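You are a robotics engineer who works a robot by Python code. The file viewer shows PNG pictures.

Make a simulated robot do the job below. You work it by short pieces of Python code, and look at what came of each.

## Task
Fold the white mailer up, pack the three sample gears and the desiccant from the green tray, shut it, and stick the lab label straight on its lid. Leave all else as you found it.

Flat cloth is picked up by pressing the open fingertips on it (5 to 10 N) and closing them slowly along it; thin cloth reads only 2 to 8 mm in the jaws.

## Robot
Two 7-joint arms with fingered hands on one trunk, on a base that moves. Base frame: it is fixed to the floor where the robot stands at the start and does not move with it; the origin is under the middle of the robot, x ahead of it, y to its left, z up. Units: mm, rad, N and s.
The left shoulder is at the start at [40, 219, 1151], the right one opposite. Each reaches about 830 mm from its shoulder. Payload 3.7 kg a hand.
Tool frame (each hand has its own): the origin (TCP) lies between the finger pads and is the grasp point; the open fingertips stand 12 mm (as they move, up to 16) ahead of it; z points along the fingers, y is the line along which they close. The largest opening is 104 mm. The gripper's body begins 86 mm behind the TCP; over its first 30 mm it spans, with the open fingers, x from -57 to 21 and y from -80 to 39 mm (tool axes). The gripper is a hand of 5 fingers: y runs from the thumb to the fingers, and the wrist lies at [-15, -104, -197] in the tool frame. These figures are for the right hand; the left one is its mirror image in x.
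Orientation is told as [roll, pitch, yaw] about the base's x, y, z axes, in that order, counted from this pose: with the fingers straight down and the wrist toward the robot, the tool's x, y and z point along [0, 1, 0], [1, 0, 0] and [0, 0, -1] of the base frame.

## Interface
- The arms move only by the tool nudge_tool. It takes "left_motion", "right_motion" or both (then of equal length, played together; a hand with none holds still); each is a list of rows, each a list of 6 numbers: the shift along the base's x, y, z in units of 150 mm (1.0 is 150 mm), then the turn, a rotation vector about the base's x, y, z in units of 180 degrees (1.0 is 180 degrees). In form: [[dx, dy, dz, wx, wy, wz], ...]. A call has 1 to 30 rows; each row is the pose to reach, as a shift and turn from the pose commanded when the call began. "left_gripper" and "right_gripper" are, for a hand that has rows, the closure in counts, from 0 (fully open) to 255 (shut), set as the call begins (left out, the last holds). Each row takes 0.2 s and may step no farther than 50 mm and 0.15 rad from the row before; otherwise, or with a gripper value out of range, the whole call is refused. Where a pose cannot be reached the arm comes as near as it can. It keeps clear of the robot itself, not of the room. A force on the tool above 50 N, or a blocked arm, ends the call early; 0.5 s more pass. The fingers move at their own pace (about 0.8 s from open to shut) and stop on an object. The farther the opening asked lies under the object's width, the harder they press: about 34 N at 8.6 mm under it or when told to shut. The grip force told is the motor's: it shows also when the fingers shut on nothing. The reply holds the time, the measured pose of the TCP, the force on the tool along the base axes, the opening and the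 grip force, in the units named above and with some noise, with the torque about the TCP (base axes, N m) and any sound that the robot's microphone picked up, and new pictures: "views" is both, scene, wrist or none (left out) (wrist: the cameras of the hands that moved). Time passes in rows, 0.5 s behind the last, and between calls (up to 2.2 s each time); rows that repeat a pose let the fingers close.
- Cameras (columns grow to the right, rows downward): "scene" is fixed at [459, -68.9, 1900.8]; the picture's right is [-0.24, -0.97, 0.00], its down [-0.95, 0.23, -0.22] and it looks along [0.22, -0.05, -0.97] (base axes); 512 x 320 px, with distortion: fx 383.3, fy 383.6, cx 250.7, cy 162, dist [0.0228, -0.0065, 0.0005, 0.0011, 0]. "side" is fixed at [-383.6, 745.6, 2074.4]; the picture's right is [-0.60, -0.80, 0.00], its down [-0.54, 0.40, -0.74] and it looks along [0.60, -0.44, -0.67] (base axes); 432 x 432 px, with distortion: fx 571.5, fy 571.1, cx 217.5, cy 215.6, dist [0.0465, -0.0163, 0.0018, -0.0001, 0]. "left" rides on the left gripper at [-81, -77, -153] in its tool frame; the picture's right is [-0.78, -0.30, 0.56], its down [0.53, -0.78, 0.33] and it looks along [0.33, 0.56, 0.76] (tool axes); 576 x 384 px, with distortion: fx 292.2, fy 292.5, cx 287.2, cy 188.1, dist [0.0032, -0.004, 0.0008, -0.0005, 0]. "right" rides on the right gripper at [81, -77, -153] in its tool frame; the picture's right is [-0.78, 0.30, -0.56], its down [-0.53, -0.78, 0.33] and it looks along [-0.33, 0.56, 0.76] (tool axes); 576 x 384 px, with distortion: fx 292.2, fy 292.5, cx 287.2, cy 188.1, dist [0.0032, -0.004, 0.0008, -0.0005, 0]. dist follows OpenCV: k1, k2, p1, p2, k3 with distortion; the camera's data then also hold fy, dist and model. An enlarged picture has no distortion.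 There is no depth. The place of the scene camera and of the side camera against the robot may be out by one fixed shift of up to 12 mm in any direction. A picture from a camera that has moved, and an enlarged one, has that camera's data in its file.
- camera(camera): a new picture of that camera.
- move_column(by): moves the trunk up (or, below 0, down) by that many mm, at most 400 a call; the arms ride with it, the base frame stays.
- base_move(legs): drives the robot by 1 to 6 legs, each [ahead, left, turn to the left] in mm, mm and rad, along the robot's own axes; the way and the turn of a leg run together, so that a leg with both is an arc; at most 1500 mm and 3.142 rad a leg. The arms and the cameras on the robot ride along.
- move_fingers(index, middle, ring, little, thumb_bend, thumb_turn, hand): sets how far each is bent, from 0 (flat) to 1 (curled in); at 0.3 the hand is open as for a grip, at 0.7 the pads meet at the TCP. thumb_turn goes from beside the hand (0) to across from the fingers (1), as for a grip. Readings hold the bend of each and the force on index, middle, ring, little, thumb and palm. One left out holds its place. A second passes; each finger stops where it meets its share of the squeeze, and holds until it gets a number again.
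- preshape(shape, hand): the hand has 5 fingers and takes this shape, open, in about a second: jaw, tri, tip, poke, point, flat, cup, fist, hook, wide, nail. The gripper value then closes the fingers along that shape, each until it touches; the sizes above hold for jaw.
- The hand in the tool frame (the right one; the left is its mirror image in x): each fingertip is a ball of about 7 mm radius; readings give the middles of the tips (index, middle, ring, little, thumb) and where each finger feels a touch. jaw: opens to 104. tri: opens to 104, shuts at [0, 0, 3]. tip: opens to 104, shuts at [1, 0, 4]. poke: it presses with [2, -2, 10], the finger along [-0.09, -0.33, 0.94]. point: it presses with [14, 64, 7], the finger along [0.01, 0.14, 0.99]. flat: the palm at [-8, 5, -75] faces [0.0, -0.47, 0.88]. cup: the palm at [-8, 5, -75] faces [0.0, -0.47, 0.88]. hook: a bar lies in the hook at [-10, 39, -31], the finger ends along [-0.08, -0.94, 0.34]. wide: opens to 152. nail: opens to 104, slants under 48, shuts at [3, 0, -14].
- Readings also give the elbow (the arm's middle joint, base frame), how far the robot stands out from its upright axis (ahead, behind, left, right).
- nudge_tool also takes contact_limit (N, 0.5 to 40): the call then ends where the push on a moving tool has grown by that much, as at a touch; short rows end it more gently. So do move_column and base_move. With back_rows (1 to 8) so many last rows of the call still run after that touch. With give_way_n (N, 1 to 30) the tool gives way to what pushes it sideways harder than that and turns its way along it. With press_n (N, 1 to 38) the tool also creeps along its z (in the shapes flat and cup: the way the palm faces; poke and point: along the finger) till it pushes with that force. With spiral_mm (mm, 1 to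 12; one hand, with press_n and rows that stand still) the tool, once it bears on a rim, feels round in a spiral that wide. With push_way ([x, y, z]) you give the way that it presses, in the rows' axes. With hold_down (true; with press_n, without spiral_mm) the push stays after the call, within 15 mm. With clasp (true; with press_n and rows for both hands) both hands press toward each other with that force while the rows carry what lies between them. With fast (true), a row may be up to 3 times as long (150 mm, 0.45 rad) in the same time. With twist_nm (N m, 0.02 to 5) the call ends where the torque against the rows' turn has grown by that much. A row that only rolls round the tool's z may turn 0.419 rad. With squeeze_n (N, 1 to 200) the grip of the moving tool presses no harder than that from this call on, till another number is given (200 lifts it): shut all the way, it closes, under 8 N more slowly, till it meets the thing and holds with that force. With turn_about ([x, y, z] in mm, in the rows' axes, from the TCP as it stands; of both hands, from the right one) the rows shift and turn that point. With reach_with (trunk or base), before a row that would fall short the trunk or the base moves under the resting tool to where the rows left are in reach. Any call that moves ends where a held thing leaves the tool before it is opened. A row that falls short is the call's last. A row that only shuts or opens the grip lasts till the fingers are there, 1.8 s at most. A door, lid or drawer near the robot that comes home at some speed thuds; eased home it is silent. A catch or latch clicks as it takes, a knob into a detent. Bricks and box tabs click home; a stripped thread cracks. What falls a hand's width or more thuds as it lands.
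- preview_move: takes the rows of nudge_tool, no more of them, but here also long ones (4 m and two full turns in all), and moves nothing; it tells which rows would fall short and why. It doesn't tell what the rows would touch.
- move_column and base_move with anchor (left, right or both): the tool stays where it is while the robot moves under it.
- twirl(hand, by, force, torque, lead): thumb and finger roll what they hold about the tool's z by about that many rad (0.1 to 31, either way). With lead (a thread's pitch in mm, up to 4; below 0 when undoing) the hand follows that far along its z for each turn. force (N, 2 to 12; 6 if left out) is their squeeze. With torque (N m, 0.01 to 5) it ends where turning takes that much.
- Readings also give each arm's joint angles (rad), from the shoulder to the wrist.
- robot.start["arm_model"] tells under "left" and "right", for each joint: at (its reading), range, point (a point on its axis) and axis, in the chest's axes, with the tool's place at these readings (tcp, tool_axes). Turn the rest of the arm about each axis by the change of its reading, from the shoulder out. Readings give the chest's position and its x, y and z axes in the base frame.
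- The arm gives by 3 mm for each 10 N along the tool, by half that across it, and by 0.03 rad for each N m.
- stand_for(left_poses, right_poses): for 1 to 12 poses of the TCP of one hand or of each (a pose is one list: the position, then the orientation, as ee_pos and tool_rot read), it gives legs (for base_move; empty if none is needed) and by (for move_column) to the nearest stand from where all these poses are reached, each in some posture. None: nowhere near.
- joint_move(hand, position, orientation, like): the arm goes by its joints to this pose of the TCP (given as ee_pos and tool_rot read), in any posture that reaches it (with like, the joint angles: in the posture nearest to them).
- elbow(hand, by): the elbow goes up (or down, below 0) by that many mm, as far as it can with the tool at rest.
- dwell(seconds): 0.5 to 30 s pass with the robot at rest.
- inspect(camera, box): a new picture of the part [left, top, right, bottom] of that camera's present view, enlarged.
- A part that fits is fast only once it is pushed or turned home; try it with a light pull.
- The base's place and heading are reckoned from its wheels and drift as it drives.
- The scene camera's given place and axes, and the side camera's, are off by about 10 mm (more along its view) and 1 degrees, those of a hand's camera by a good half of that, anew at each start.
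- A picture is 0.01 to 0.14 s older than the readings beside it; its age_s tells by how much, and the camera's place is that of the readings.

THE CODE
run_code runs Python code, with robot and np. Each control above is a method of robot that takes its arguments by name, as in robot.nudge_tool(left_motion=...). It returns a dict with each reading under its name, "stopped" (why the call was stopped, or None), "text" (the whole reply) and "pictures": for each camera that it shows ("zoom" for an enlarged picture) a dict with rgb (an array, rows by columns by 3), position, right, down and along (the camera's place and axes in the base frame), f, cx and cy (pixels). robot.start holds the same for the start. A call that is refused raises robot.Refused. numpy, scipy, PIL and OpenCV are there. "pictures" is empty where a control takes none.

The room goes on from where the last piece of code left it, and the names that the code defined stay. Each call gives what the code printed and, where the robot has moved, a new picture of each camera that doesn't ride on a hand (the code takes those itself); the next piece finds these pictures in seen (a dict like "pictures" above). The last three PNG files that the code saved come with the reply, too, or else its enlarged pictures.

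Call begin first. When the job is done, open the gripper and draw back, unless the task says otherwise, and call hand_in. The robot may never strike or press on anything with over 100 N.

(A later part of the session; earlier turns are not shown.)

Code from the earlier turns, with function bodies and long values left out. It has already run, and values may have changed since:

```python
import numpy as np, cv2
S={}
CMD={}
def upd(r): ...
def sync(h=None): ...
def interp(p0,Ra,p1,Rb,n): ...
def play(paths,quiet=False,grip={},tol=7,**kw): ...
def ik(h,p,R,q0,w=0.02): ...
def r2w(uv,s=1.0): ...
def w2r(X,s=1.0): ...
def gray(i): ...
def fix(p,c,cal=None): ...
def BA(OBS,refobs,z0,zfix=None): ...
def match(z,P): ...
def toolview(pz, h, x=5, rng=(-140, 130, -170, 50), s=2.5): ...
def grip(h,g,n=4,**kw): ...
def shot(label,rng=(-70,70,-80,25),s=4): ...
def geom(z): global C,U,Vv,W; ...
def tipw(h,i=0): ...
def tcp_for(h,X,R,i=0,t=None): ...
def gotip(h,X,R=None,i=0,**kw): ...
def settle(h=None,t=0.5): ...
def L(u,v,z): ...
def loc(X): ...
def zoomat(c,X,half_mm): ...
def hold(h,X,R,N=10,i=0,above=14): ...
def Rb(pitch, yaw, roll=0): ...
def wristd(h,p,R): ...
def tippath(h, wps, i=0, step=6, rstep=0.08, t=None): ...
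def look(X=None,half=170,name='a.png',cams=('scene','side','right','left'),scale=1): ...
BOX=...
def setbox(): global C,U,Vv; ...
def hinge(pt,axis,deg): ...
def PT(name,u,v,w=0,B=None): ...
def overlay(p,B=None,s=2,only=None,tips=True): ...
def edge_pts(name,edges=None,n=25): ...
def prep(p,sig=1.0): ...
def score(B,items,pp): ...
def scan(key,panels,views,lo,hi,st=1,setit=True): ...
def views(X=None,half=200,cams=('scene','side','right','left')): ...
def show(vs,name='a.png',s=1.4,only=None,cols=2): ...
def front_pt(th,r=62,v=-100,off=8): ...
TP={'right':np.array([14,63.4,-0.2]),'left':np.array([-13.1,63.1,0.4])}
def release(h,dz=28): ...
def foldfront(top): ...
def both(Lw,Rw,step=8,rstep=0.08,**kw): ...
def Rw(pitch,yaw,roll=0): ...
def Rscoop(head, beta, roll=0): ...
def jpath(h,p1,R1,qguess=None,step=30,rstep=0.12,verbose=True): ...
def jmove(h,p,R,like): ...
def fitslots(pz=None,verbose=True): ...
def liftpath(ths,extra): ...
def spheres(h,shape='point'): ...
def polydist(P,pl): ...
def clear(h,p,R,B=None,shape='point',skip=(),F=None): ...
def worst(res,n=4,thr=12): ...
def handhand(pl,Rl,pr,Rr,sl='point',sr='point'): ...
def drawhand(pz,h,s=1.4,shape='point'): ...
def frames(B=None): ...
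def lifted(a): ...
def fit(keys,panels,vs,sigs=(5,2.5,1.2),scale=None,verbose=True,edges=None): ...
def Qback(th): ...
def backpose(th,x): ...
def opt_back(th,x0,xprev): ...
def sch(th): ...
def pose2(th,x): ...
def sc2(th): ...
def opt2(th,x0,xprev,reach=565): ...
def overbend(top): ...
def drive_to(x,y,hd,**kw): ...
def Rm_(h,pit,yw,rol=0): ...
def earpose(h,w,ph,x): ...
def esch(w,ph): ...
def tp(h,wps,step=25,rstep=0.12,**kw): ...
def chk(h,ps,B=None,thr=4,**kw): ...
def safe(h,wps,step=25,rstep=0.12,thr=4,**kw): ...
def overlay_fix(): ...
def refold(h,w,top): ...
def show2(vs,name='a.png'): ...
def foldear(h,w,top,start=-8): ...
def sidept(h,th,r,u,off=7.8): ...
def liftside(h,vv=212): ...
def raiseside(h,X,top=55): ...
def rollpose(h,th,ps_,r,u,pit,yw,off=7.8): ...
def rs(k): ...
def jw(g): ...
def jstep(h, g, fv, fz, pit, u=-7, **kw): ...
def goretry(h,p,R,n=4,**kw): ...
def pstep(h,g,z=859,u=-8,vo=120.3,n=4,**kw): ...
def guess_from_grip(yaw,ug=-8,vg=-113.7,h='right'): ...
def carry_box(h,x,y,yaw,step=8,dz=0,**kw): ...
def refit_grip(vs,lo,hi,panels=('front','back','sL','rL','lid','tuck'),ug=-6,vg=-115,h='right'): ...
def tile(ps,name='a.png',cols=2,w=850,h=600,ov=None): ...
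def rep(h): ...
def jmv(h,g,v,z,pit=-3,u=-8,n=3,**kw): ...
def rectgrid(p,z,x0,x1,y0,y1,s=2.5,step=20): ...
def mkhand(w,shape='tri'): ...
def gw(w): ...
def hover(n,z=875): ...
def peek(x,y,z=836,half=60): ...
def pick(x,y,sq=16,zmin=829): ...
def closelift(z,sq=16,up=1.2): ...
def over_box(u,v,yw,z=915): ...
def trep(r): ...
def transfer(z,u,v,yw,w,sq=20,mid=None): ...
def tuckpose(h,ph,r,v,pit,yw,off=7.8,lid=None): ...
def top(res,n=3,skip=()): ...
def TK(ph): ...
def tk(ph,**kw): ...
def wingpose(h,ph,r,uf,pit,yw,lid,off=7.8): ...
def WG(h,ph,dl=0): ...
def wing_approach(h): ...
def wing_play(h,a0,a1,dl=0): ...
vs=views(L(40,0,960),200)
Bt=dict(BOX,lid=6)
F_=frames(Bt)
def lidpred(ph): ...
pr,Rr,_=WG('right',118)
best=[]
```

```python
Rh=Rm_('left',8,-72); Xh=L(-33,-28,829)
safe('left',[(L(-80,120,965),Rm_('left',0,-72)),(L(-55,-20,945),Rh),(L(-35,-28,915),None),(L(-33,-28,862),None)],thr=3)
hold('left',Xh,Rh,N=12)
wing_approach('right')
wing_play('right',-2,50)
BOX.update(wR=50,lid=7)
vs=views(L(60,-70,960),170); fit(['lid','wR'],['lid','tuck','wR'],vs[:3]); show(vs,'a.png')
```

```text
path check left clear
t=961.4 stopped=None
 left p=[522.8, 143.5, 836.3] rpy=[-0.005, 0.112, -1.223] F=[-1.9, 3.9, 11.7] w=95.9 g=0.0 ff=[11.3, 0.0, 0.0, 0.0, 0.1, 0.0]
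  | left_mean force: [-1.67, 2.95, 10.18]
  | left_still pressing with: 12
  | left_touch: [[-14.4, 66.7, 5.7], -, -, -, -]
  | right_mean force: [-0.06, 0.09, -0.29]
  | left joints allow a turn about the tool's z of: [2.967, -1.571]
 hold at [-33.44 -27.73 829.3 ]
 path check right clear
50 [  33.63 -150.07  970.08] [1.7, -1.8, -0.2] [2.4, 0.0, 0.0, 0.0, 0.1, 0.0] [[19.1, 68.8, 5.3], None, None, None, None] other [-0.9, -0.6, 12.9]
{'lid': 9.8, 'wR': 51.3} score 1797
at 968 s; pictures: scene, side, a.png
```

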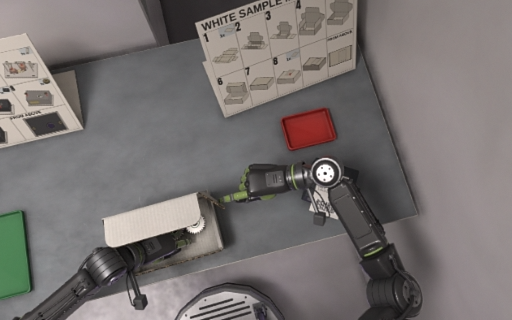

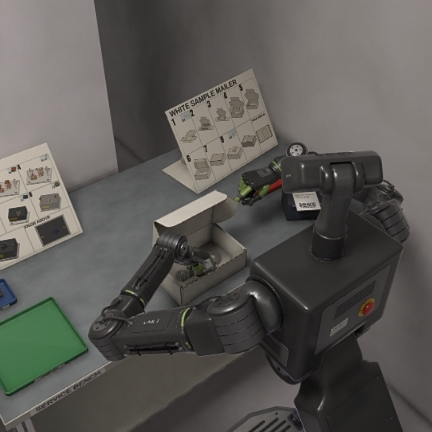

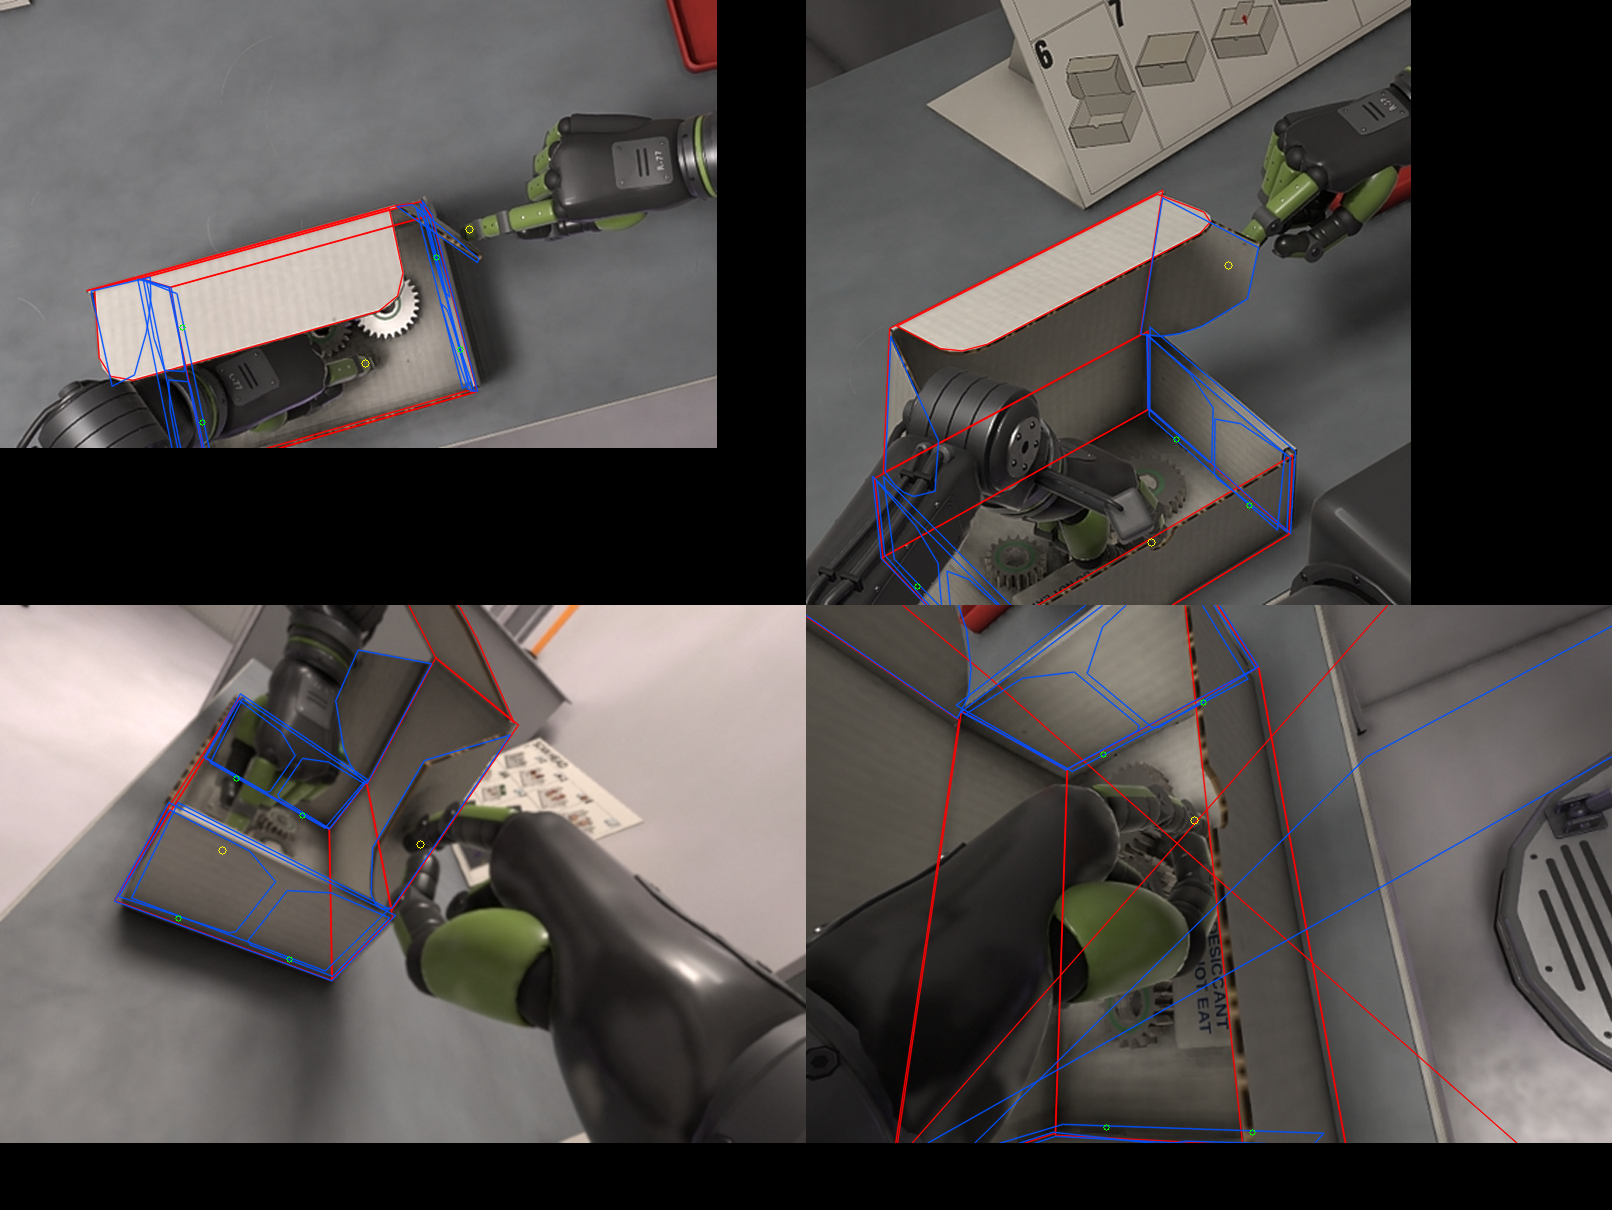

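```python
def lidpred(ph): return np.interp(ph,[0,25,50,70,90,120],[-0.5,5,7,5,2,-1])
wing_play('right',53,119)
BOX.update(wR=118,lid=3)
vs=views(L(60,-70,960),170); fit(['lid','wR'],['lid','tuck','wR'],vs[:3])
wing_play('right',115,55)
tp('right',[(L(-20,-210,985),Rm_('right',-15,-75))],step=25)
release('left',dz=30)
safe('left',[(L(-38,-28,915),None),(L(-62,-15,945),None),(L(-95,120,965),Rm_('left',0,-70)),(L(-50,230,985),Rm_('left',-15,-75))],step=30,thr=-3)
settle(); sync('left'); sync('right')
BOX.update(wR=81,lid=3)
vs=views(L(40,0,960),200)
fit(['lid','tuck','wL','wR'],['lid','tuck','wL','wR'],vs); fit(['x','y','yaw','lid','tuck'],['front','back','lid','tuck','wL','wR'],vs[:3],sigs=(2,1.2)); show(vs,'a.png')
```

```text
119 [ 27.88 -90.4  972.47] [-1.8, -1.6, 0.8] [2.1, 0.0, 0.0, 0.0, 0.1, 0.0] [[11.2, 68.3, 5.3], None, None, None, None] other [-0.1, 0.4, 12.7]
{'lid': 1.9, 'wR': 118.6} score 1799
55 [  30.65 -143.38  970.74] [1.1, -0.1, 0.1] [0.0, 0.0, 0.0, 0.1, 0.0, 0.0] None other [-1.3, 1.3, 12.6]
 path check left clear
{'lid': 0.9, 'tuck': 61.7, 'wL': 80.4, 'wR': 77.3} score 2518
{'x': 560.9, 'y': 110.8, 'yaw': 2.6, 'lid': 0.6, 'tuck': 61.9} score 2627
at 985 s; pictures: scene, side, a.png
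```

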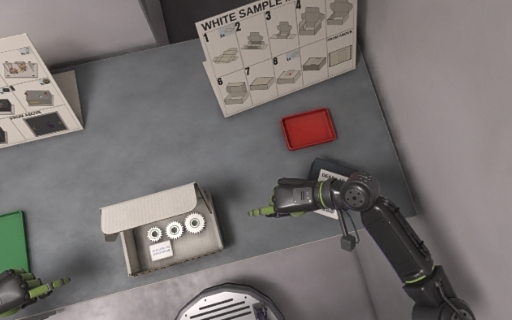

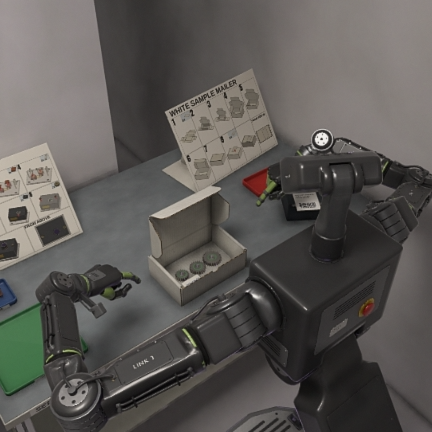

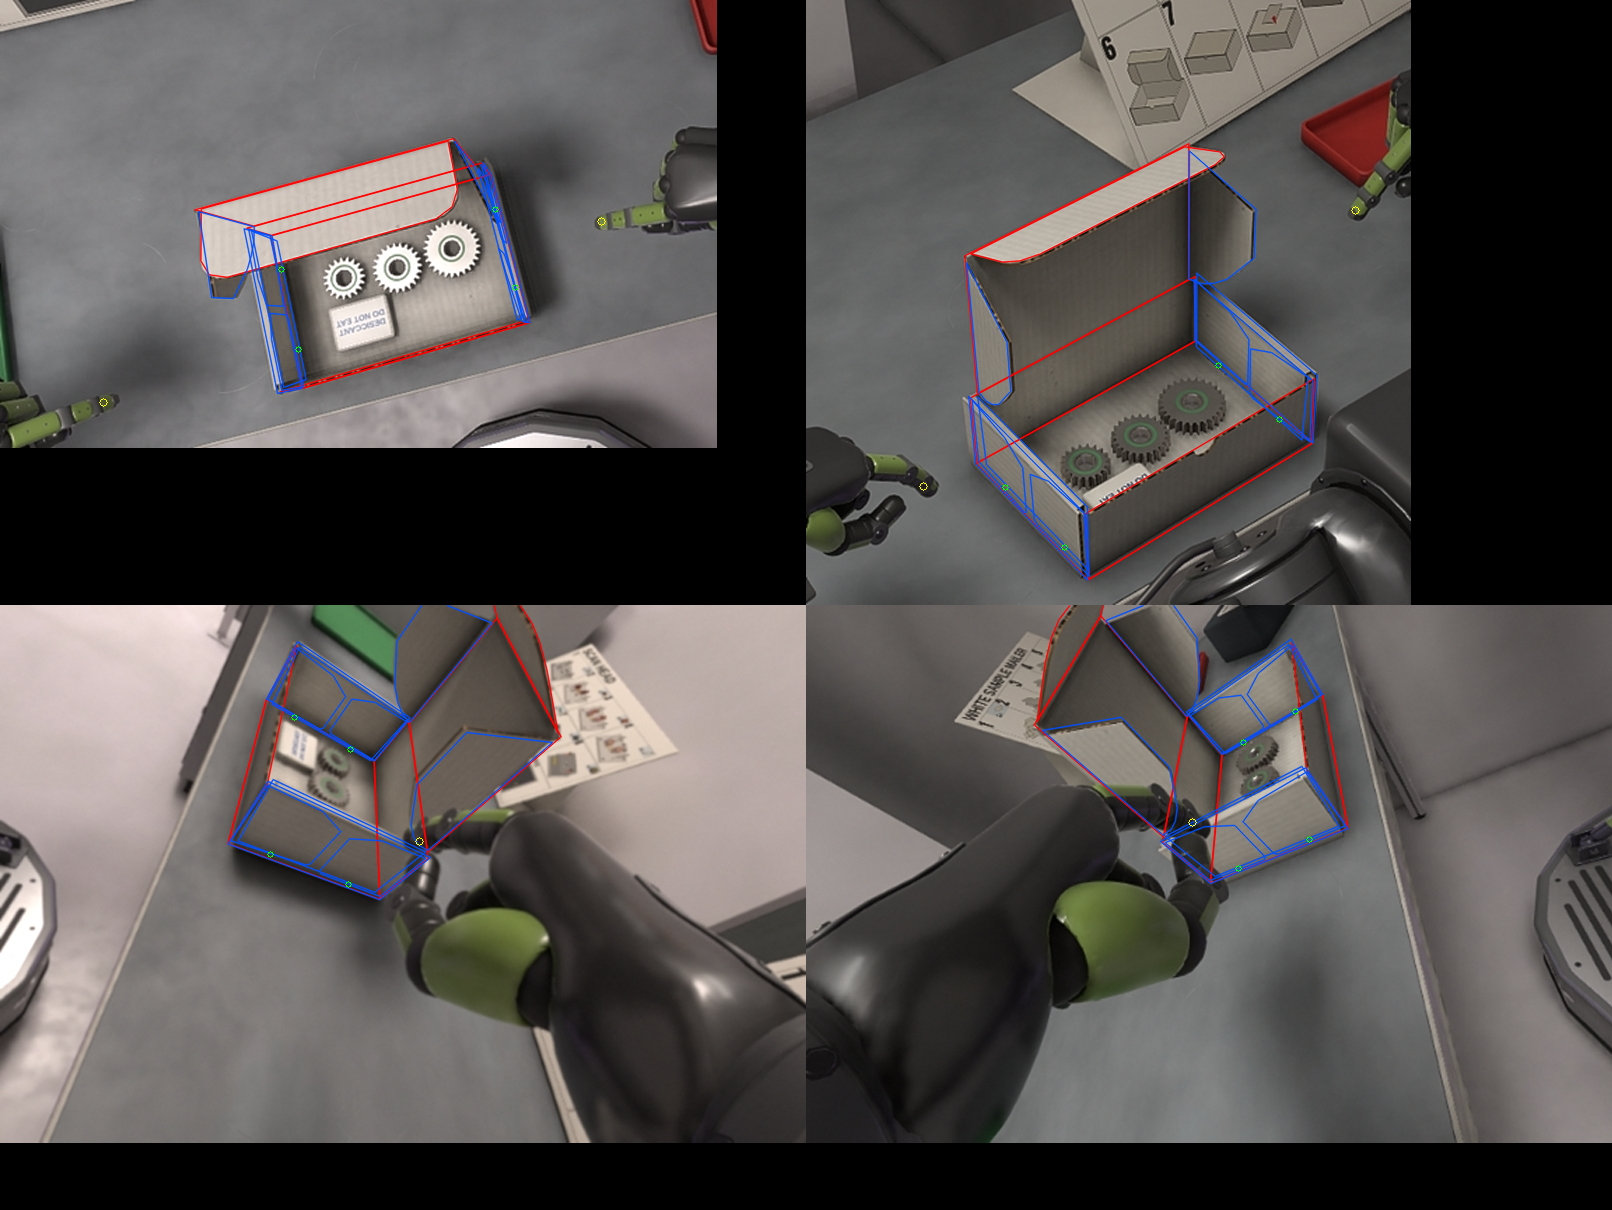

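```python
def lidpose(h,th,s,v,pit,yw,off=7.8,**kw):
    B=dict(BOX,lid=th,**kw); X=PT('lid',155.3+s,v,-off,B); R=Rm_(h,pit,yw); return X-R@TP[h],R,B
def LP(th,**kw): return lidpose('left',th,np.interp(th,[0,40,90],[135,128,122]),45,np.interp(th,[0,45,90],[8,0,-5]),np.interp(th,[0,90],[-80,-75]),**kw)
for a in (0,10,25,45,70,90):
    p,R,B=LP(a); print(a,round(wristd('left',p,R)),top({k:x for k,x in clear('left',p,R,B).items()},3))
p,R,B=LP(0.6); X0=p+R@TP['left']
safe('left',[(L(0,220,1080),Rm_('left',0,-75)),(L(80,130,1110),R),(X0+14*U+[0,0,50],None),(X0+14*U,None)],step=35,thr=3)
def lid_play(a0,a1,st=2.5,**kw):
    ps=[LP(a)[:2] for a in np.linspace(a0,a1,int(abs(a1-a0)/st)+1)]
    r=play({'left':interp(*CMD['left'],*ps[0],3)+ps[1:]},tol=10,quiet=True,**kw); print(a1,loc(tipw('left')),S['left_ft_force'],S['left_finger forces'],r.get('left_touch'),r['stopped'],r.get('heard'))
lid_play(0,20); lid_play(22,34)
BOX['lid']=33
vs=views(L(20,0,940),170); fit(['lid','tuck','wL','wR'],['lid','tuck','wL','wR'],vs[:3]); show(vs,'a.png')
```

```text
0 512 [(-1, 'idx2', 'lid'), (-1, 'idx3', 'lid'), (0, 'idx2', 'tuck')]
10 485 [(-1, 'idx3', 'lid'), (1, 'idx2', 'lid'), (2, 'idx2', 'tuck')]
25 446 [(-1, 'idx3', 'lid'), (5, 'idx2', 'lid'), (6, 'idx2', 'tuck')]
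45 401 [(0, 'idx3', 'lid'), (8, 'idx2', 'lid'), (11, 'th3', 'lid')]
70 367 [(0, 'idx3', 'lid'), (11, 'idx2', 'lid'), (17, 'idx3', 'tuck')]
90 364 [(0, 'idx3', 'lid'), (12, 'idx2', 'lid'), (20, 'idx3', 'tuck')]
 path check left clear
20 [  40.46   45.72 1027.09] [2.8, 0.7, 2.4] [4.1, 0.0, 0.0, 0.1, 0.0, 0.0] [[-16.8, 64.8, 3.4], None, None, None, None] None None
34 [  11.88   42.12 1010.79] [2.8, -0.4, 0.4] [2.5, 0.0, 0.0, 0.0, 0.0, 0.0] [[-18.7, 67.1, 3.5], None, None, None, None] None None
{'lid': 36.3, 'tuck': 60.1, 'wL': 76.1, 'wR': 73.6} score 1880
at 994 s; pictures: scene, side, a.png
```

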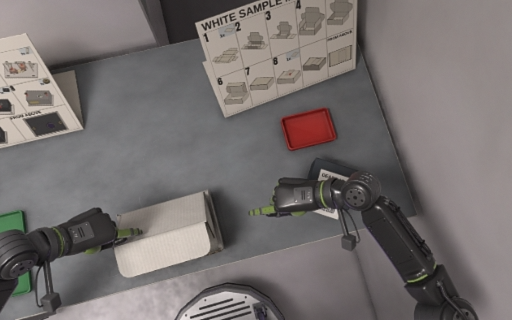

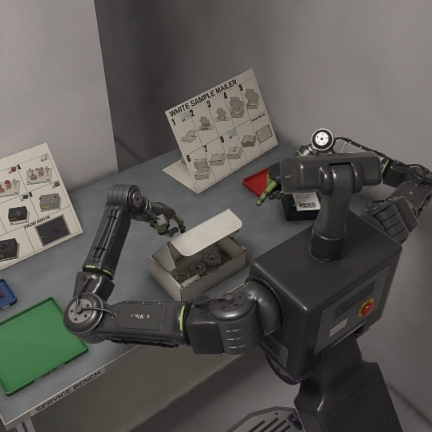

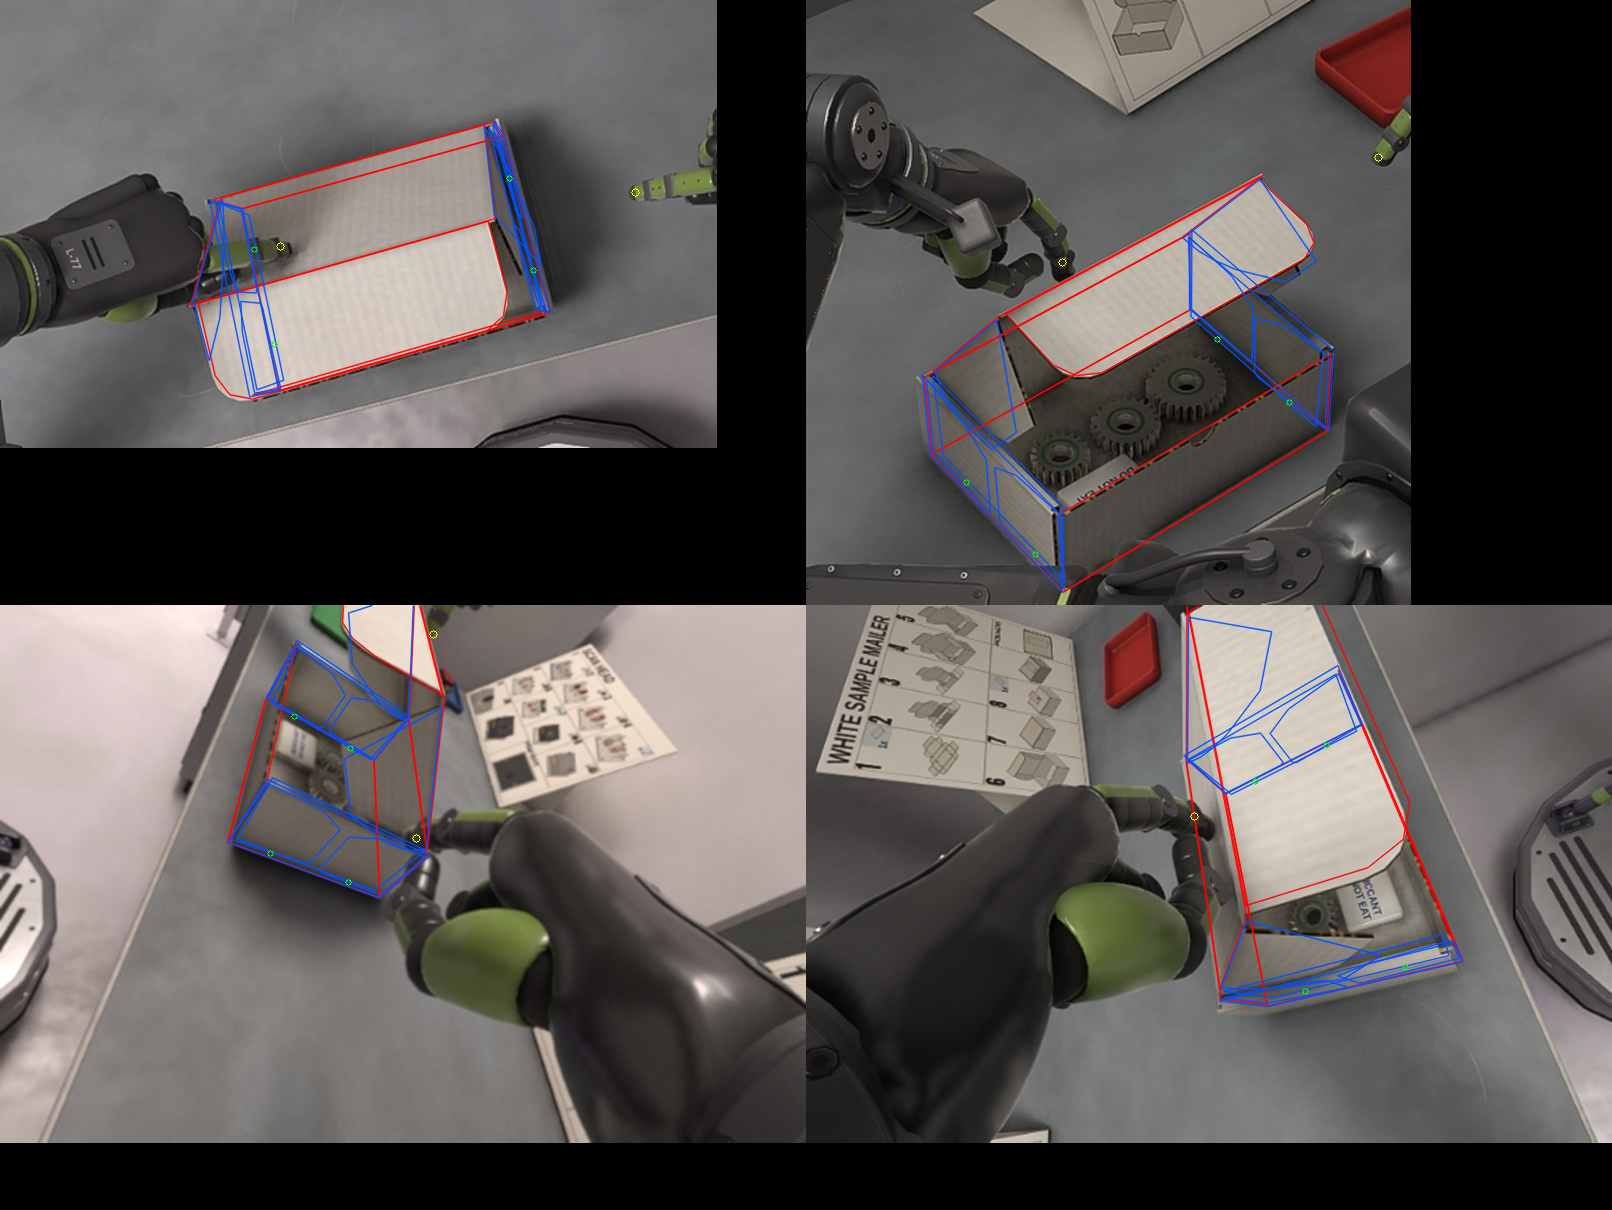

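```python
BOX.update(wL=88,wR=88); fit(['wL','wR'],['wL','wR'],vs,sigs=(2,1.2))
a=zoomat('side',L(30,108,925),70); b=zoomat('scene',L(30,-108,925),65); c=robot.inspect(camera='right',box=[180,60,345,200])['pictures']['zoom']; d=robot.inspect(camera='left',box=[280,200,480,320])['pictures']['zoom']
tile([a,b,c,d])
```

```text
{'wL': 84.7, 'wR': 85.7} score 690
at 994 s; pictures: a.png
```

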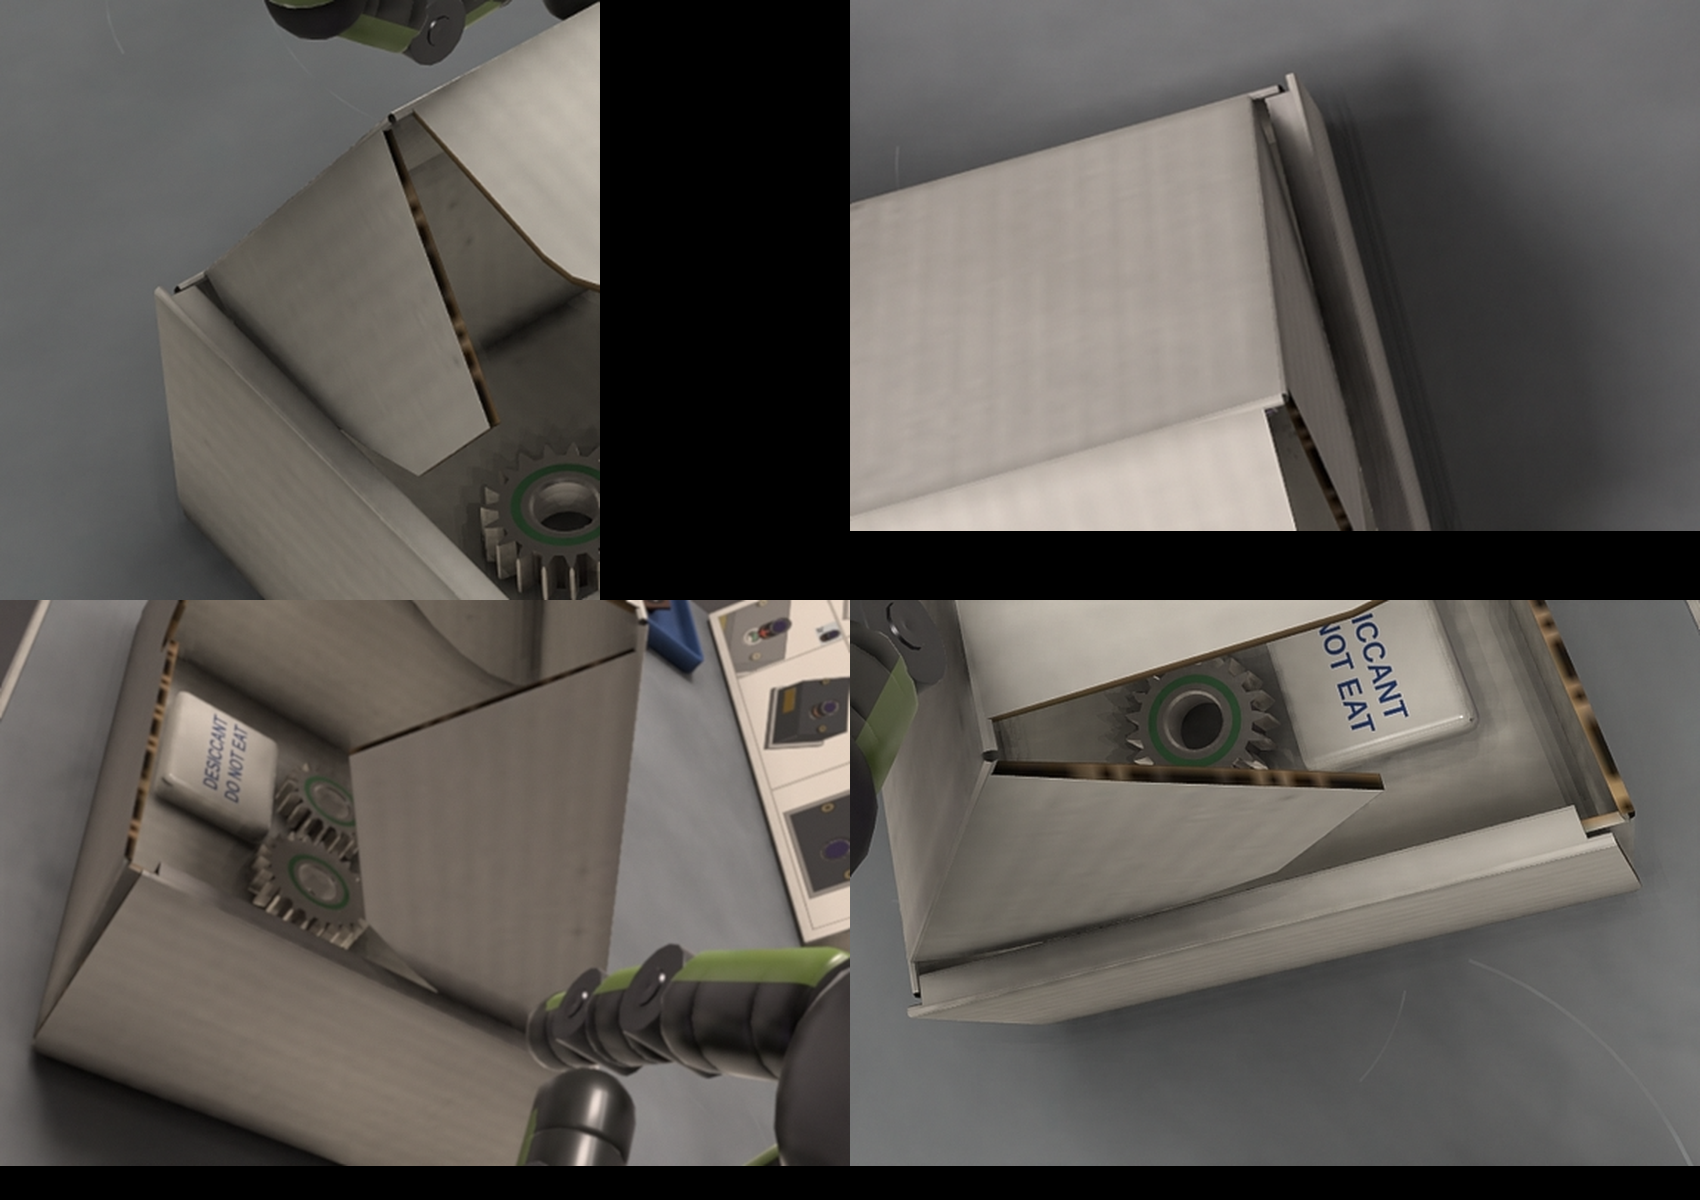

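```python
def LP(th,**kw): return lidpose('left',th,np.interp(th,[0,34,50,70,90],[135,129,100,100,118]),45,np.interp(th,[0,45,90],[8,0,-5]),np.interp(th,[0,90],[-80,-75]),**kw)
lid_play(35,48,st=1.2,contact_limit=5)
B0=L(-510,0,0); drive_to(B0[0],B0[1],BOX['yaw'],anchor='both'); sync('left'); sync('right')
BOX.update(lid=50,wL=87,wR=87)
vs=views(L(0,0,930),170); fit(['x','y','yaw','lid','tuck'],['front','lid','tuck','wL','wR','sL','sR'],vs[:3],sigs=(3,2,1.2)); show(vs,'a.png')
def BP(th,ph,r,v,pit,yw,off=7.8):
    B=dict(BOX,lid=th,tuck=ph); X=PT('tuck',304+r,v,-off,B); R=Rm_('right',pit,yw); return X-R@TP['right'],R,B
for th,ph,r in ((50,61,56),(50,106,54),(66,106,46)):
    best=[]
    for pit in (-50,-35,-20):
        for yw in (-15,-30,-45):
            p,R,B=BP(th,ph,r,-3,pit,yw); c=clear('right',p,R,B); t=top({k:x for k,x in c.items() if k!=('idx3','tuck')},3)
            best.append((t[0][0],pit,yw,t,round(wristd('right',p,R)),handhand(*LP(th)[:2],p,R)[0]))
    print(th,ph); [print('  ',b) for b in sorted(best)[::-1][:5]]
```

```text
48 [  4.57  45.41 974.16] [0.3, -1.4, 3.2] [2.7, 0.0, 0.0, 0.0, 0.0, 0.1] [[-17.9, 66.4, 5.4], None, None, None, None] None None
None [55.5, 83.7, 0.043] [55.7, 86.3, 1179.6]
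{'x': 561.6, 'y': 111.1, 'yaw': 2.7, 'lid': 50.1, 'tuck': 60.4} score 2087
50 61
   (12, -20, -15, [(12, 'idx2', 'tuck'), (29, 'th3', 'tuck'), (31, 'mid1', 'tuck')], 223, 94)
   (12, -20, -30, [(12, 'idx2', 'tuck'), (25, 'mid1', 'tuck'), (25, 'rng1', 'tuck')], 224, 94)
   (11, -20, -45, [(11, 'idx2', 'tuck'), (19, 'rng1', 'tuck'), (19, 'rng2', 'tuck')], 252, 94)
   (10, -35, -15, [(10, 'idx2', 'tuck'), (24, 'th3', 'tuck'), (25, 'mid1', 'tuck')], 231, 94)
   (10, -35, -30, [(10, 'idx2', 'tuck'), (14, 'rng1', 'tuck'), (15, 'rng2', 'tuck')], 230, 94)
50 106
   (13, -35, -15, [(13, 'idx2', 'tuck'), (36, 'idx1', 'tuck'), (39, 'th3', 'tuck')], 267, 74)
   (13, -50, -15, [(13, 'idx2', 'tuck'), (34, 'th3', 'tuck'), (34, 'mid1', 'tuck')], 308, 74)
   (12, -20, -15, [(12, 'idx2', 'tuck'), (33, 'idx1', 'tuck'), (41, 'th3', 'tuck')], 255, 74)
   (11, -20, -30, [(11, 'idx2', 'tuck'), (30, 'idx1', 'tuck'), (31, 'rng1', 'tuck')], 259, 74)
   (11, -35, -30, [(11, 'idx2', 'tuck'), (27, 'rng1', 'tuck'), (28, 'rng2', 'tuck')], 269, 74)
66 106
   (10, -20, -15, [(10, 'idx2', 'tuck'), (10, 'idx3', 'front'), (20, 'idx2', 'front')], 266, 70)
   (10, -35, -15, [(10, 'idx3', 'front'), (12, 'idx2', 'tuck'), (17, 'idx2', 'front')], 285, 70)
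   (10, -35, -30, [(10, 'idx2', 'tuck'), (10, 'idx3', 'front'), (17, 'idx2', 'front')], 287, 70)
   (10, -50, -15, [(10, 'idx3', 'front'), (13, 'idx2', 'tuck'), (15, 'idx2', 'front')], 331, 70)
   (10, -50, -30, [(10, 'idx3', 'front'), (11, 'idx2', 'tuck'), (14, 'idx2', 'front')], 332, 70)
at 999 s; pictures: scene, side, a.png
```

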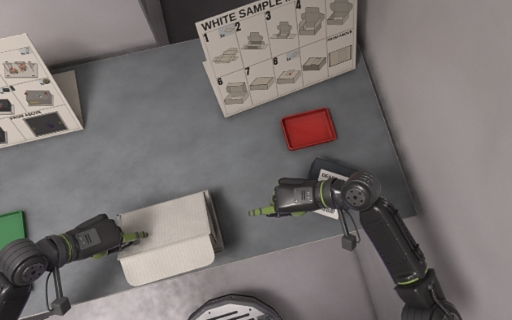

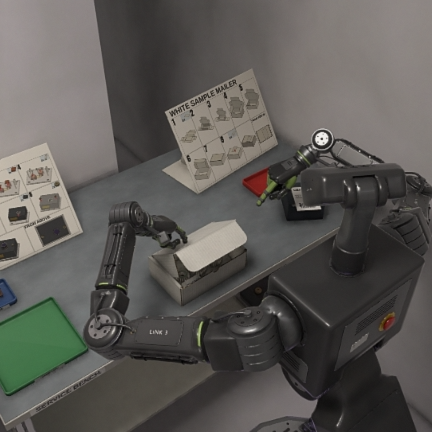

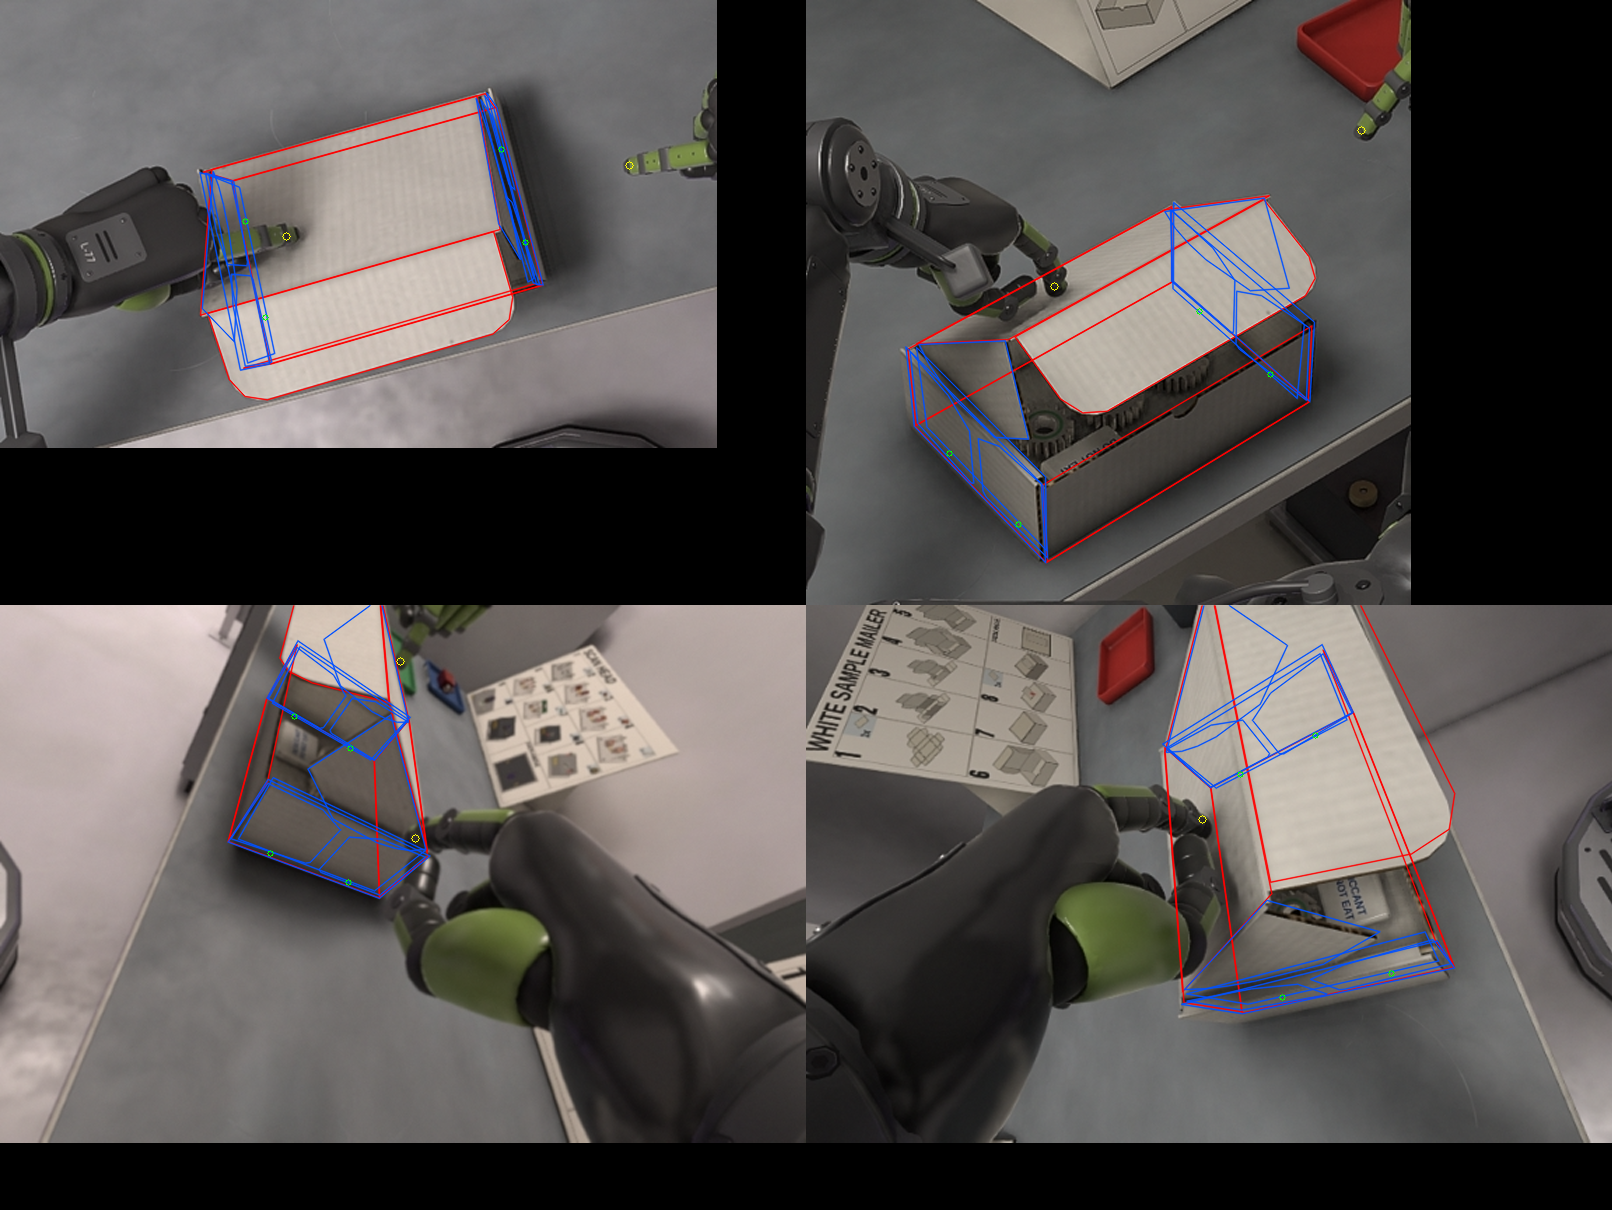

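```python
B0=L(-565,0,0); drive_to(B0[0],B0[1],BOX['yaw'],anchor='both')
r=upd(robot.move_column(by=25,anchor='both')); settle(); sync('left'); sync('right'); print(S['left_finger forces'],loc(tipw('left')))
def BQ(th,ph,r=None,off=7.8): return BP(th,ph,np.interp(ph,[60,106],[56,54]) if r is None else r,-3,np.interp(ph,[60,106],[-22,-36]),np.interp(ph,[60,106],[-35,-25]),off)
p,R,B=BQ(50,60.4,off=20); X0=p+R@TP['right']
safe('right',[(L(-60,-150,1030),Rm_('right',-12,-65)),(X0+[0,0,25]-25*Vv,R),(X0,None)],step=30)
settle('right')
vs=views(L(-20,0,930),150); fit(['lid','tuck'],['lid','tuck'],vs[:3],sigs=(2,1.2)); show(vs,'a.png')
```

```text
None [-0.6, 86.5, 0.047] [-1.2, 86.0, 1180.5]
[0.9, 0.0, 0.0, 0.0, 0.0, 0.0] [  4.36  45.37 973.37]
 path check right clear
{'lid': 49.5, 'tuck': 60.2} score 1136
at 1007 s; pictures: scene, side, a.png
```

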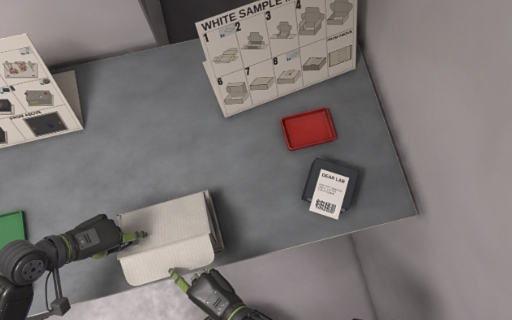

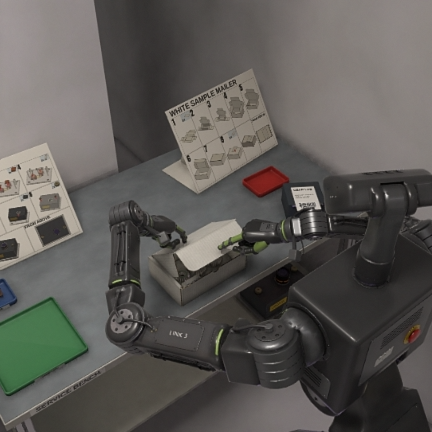

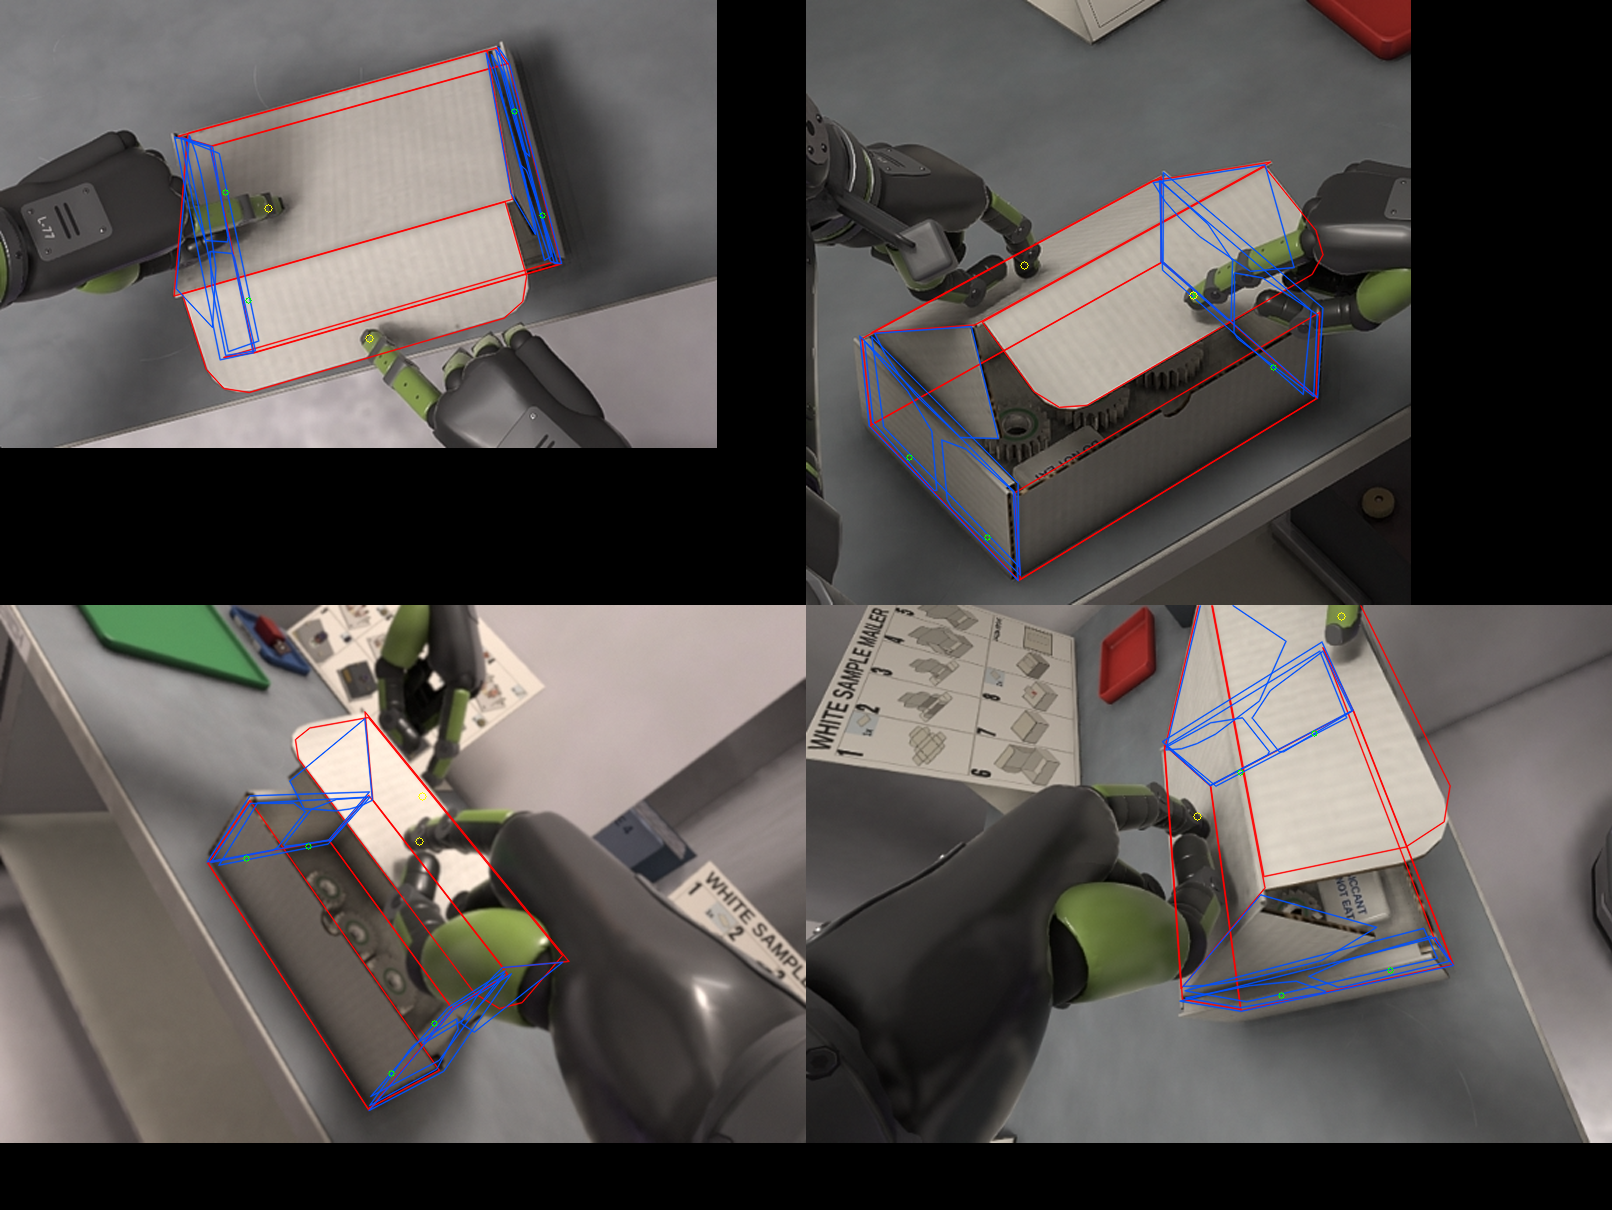

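```python
def bplay(ps):
    r=play({'right':interp(*CMD['right'],*ps[0],3)+ps[1:]},tol=10,quiet=True); print(loc(tipw('right')),'F',S['right_ft_force'],S['right_finger forces'][0],'A',S['left_finger forces'][0],S['left_ft_force'],r.get('heard'))
bplay([BQ(50,a)[:2] for a in np.arange(60,89,3.)])
bplay([BQ(50,a)[:2] for a in np.arange(90,105,2.)])
BOX.update(tuck=100,lid=51)
vs=views(L(-20,0,930),150); fit(['lid','tuck'],['lid','tuck','wL'],vs[:3],sigs=(4,2,1.2)); fit(['x','y','yaw','lid','tuck'],['front','lid','tuck','wL','sL','sR'],vs[:3],sigs=(2,1.2)); show(vs,'a.png')
```

```text
[-82.45  -4.51 956.92] F [-1.6, 0.6, 2.0] 2.1 A 0.0 [0.5, -0.4, -0.4] None
[-70.6    0.53 951.47] F [-2.9, 0.6, 2.7] 3.6 A 0.0 [1.4, -0.4, 0.1] None
{'lid': 51.1, 'tuck': 100.6} score 1137
{'x': 560.7, 'y': 111.6, 'yaw': 2.5, 'lid': 50.9, 'tuck': 101.1} score 1690
at 1013 s; pictures: scene, side, a.png
```

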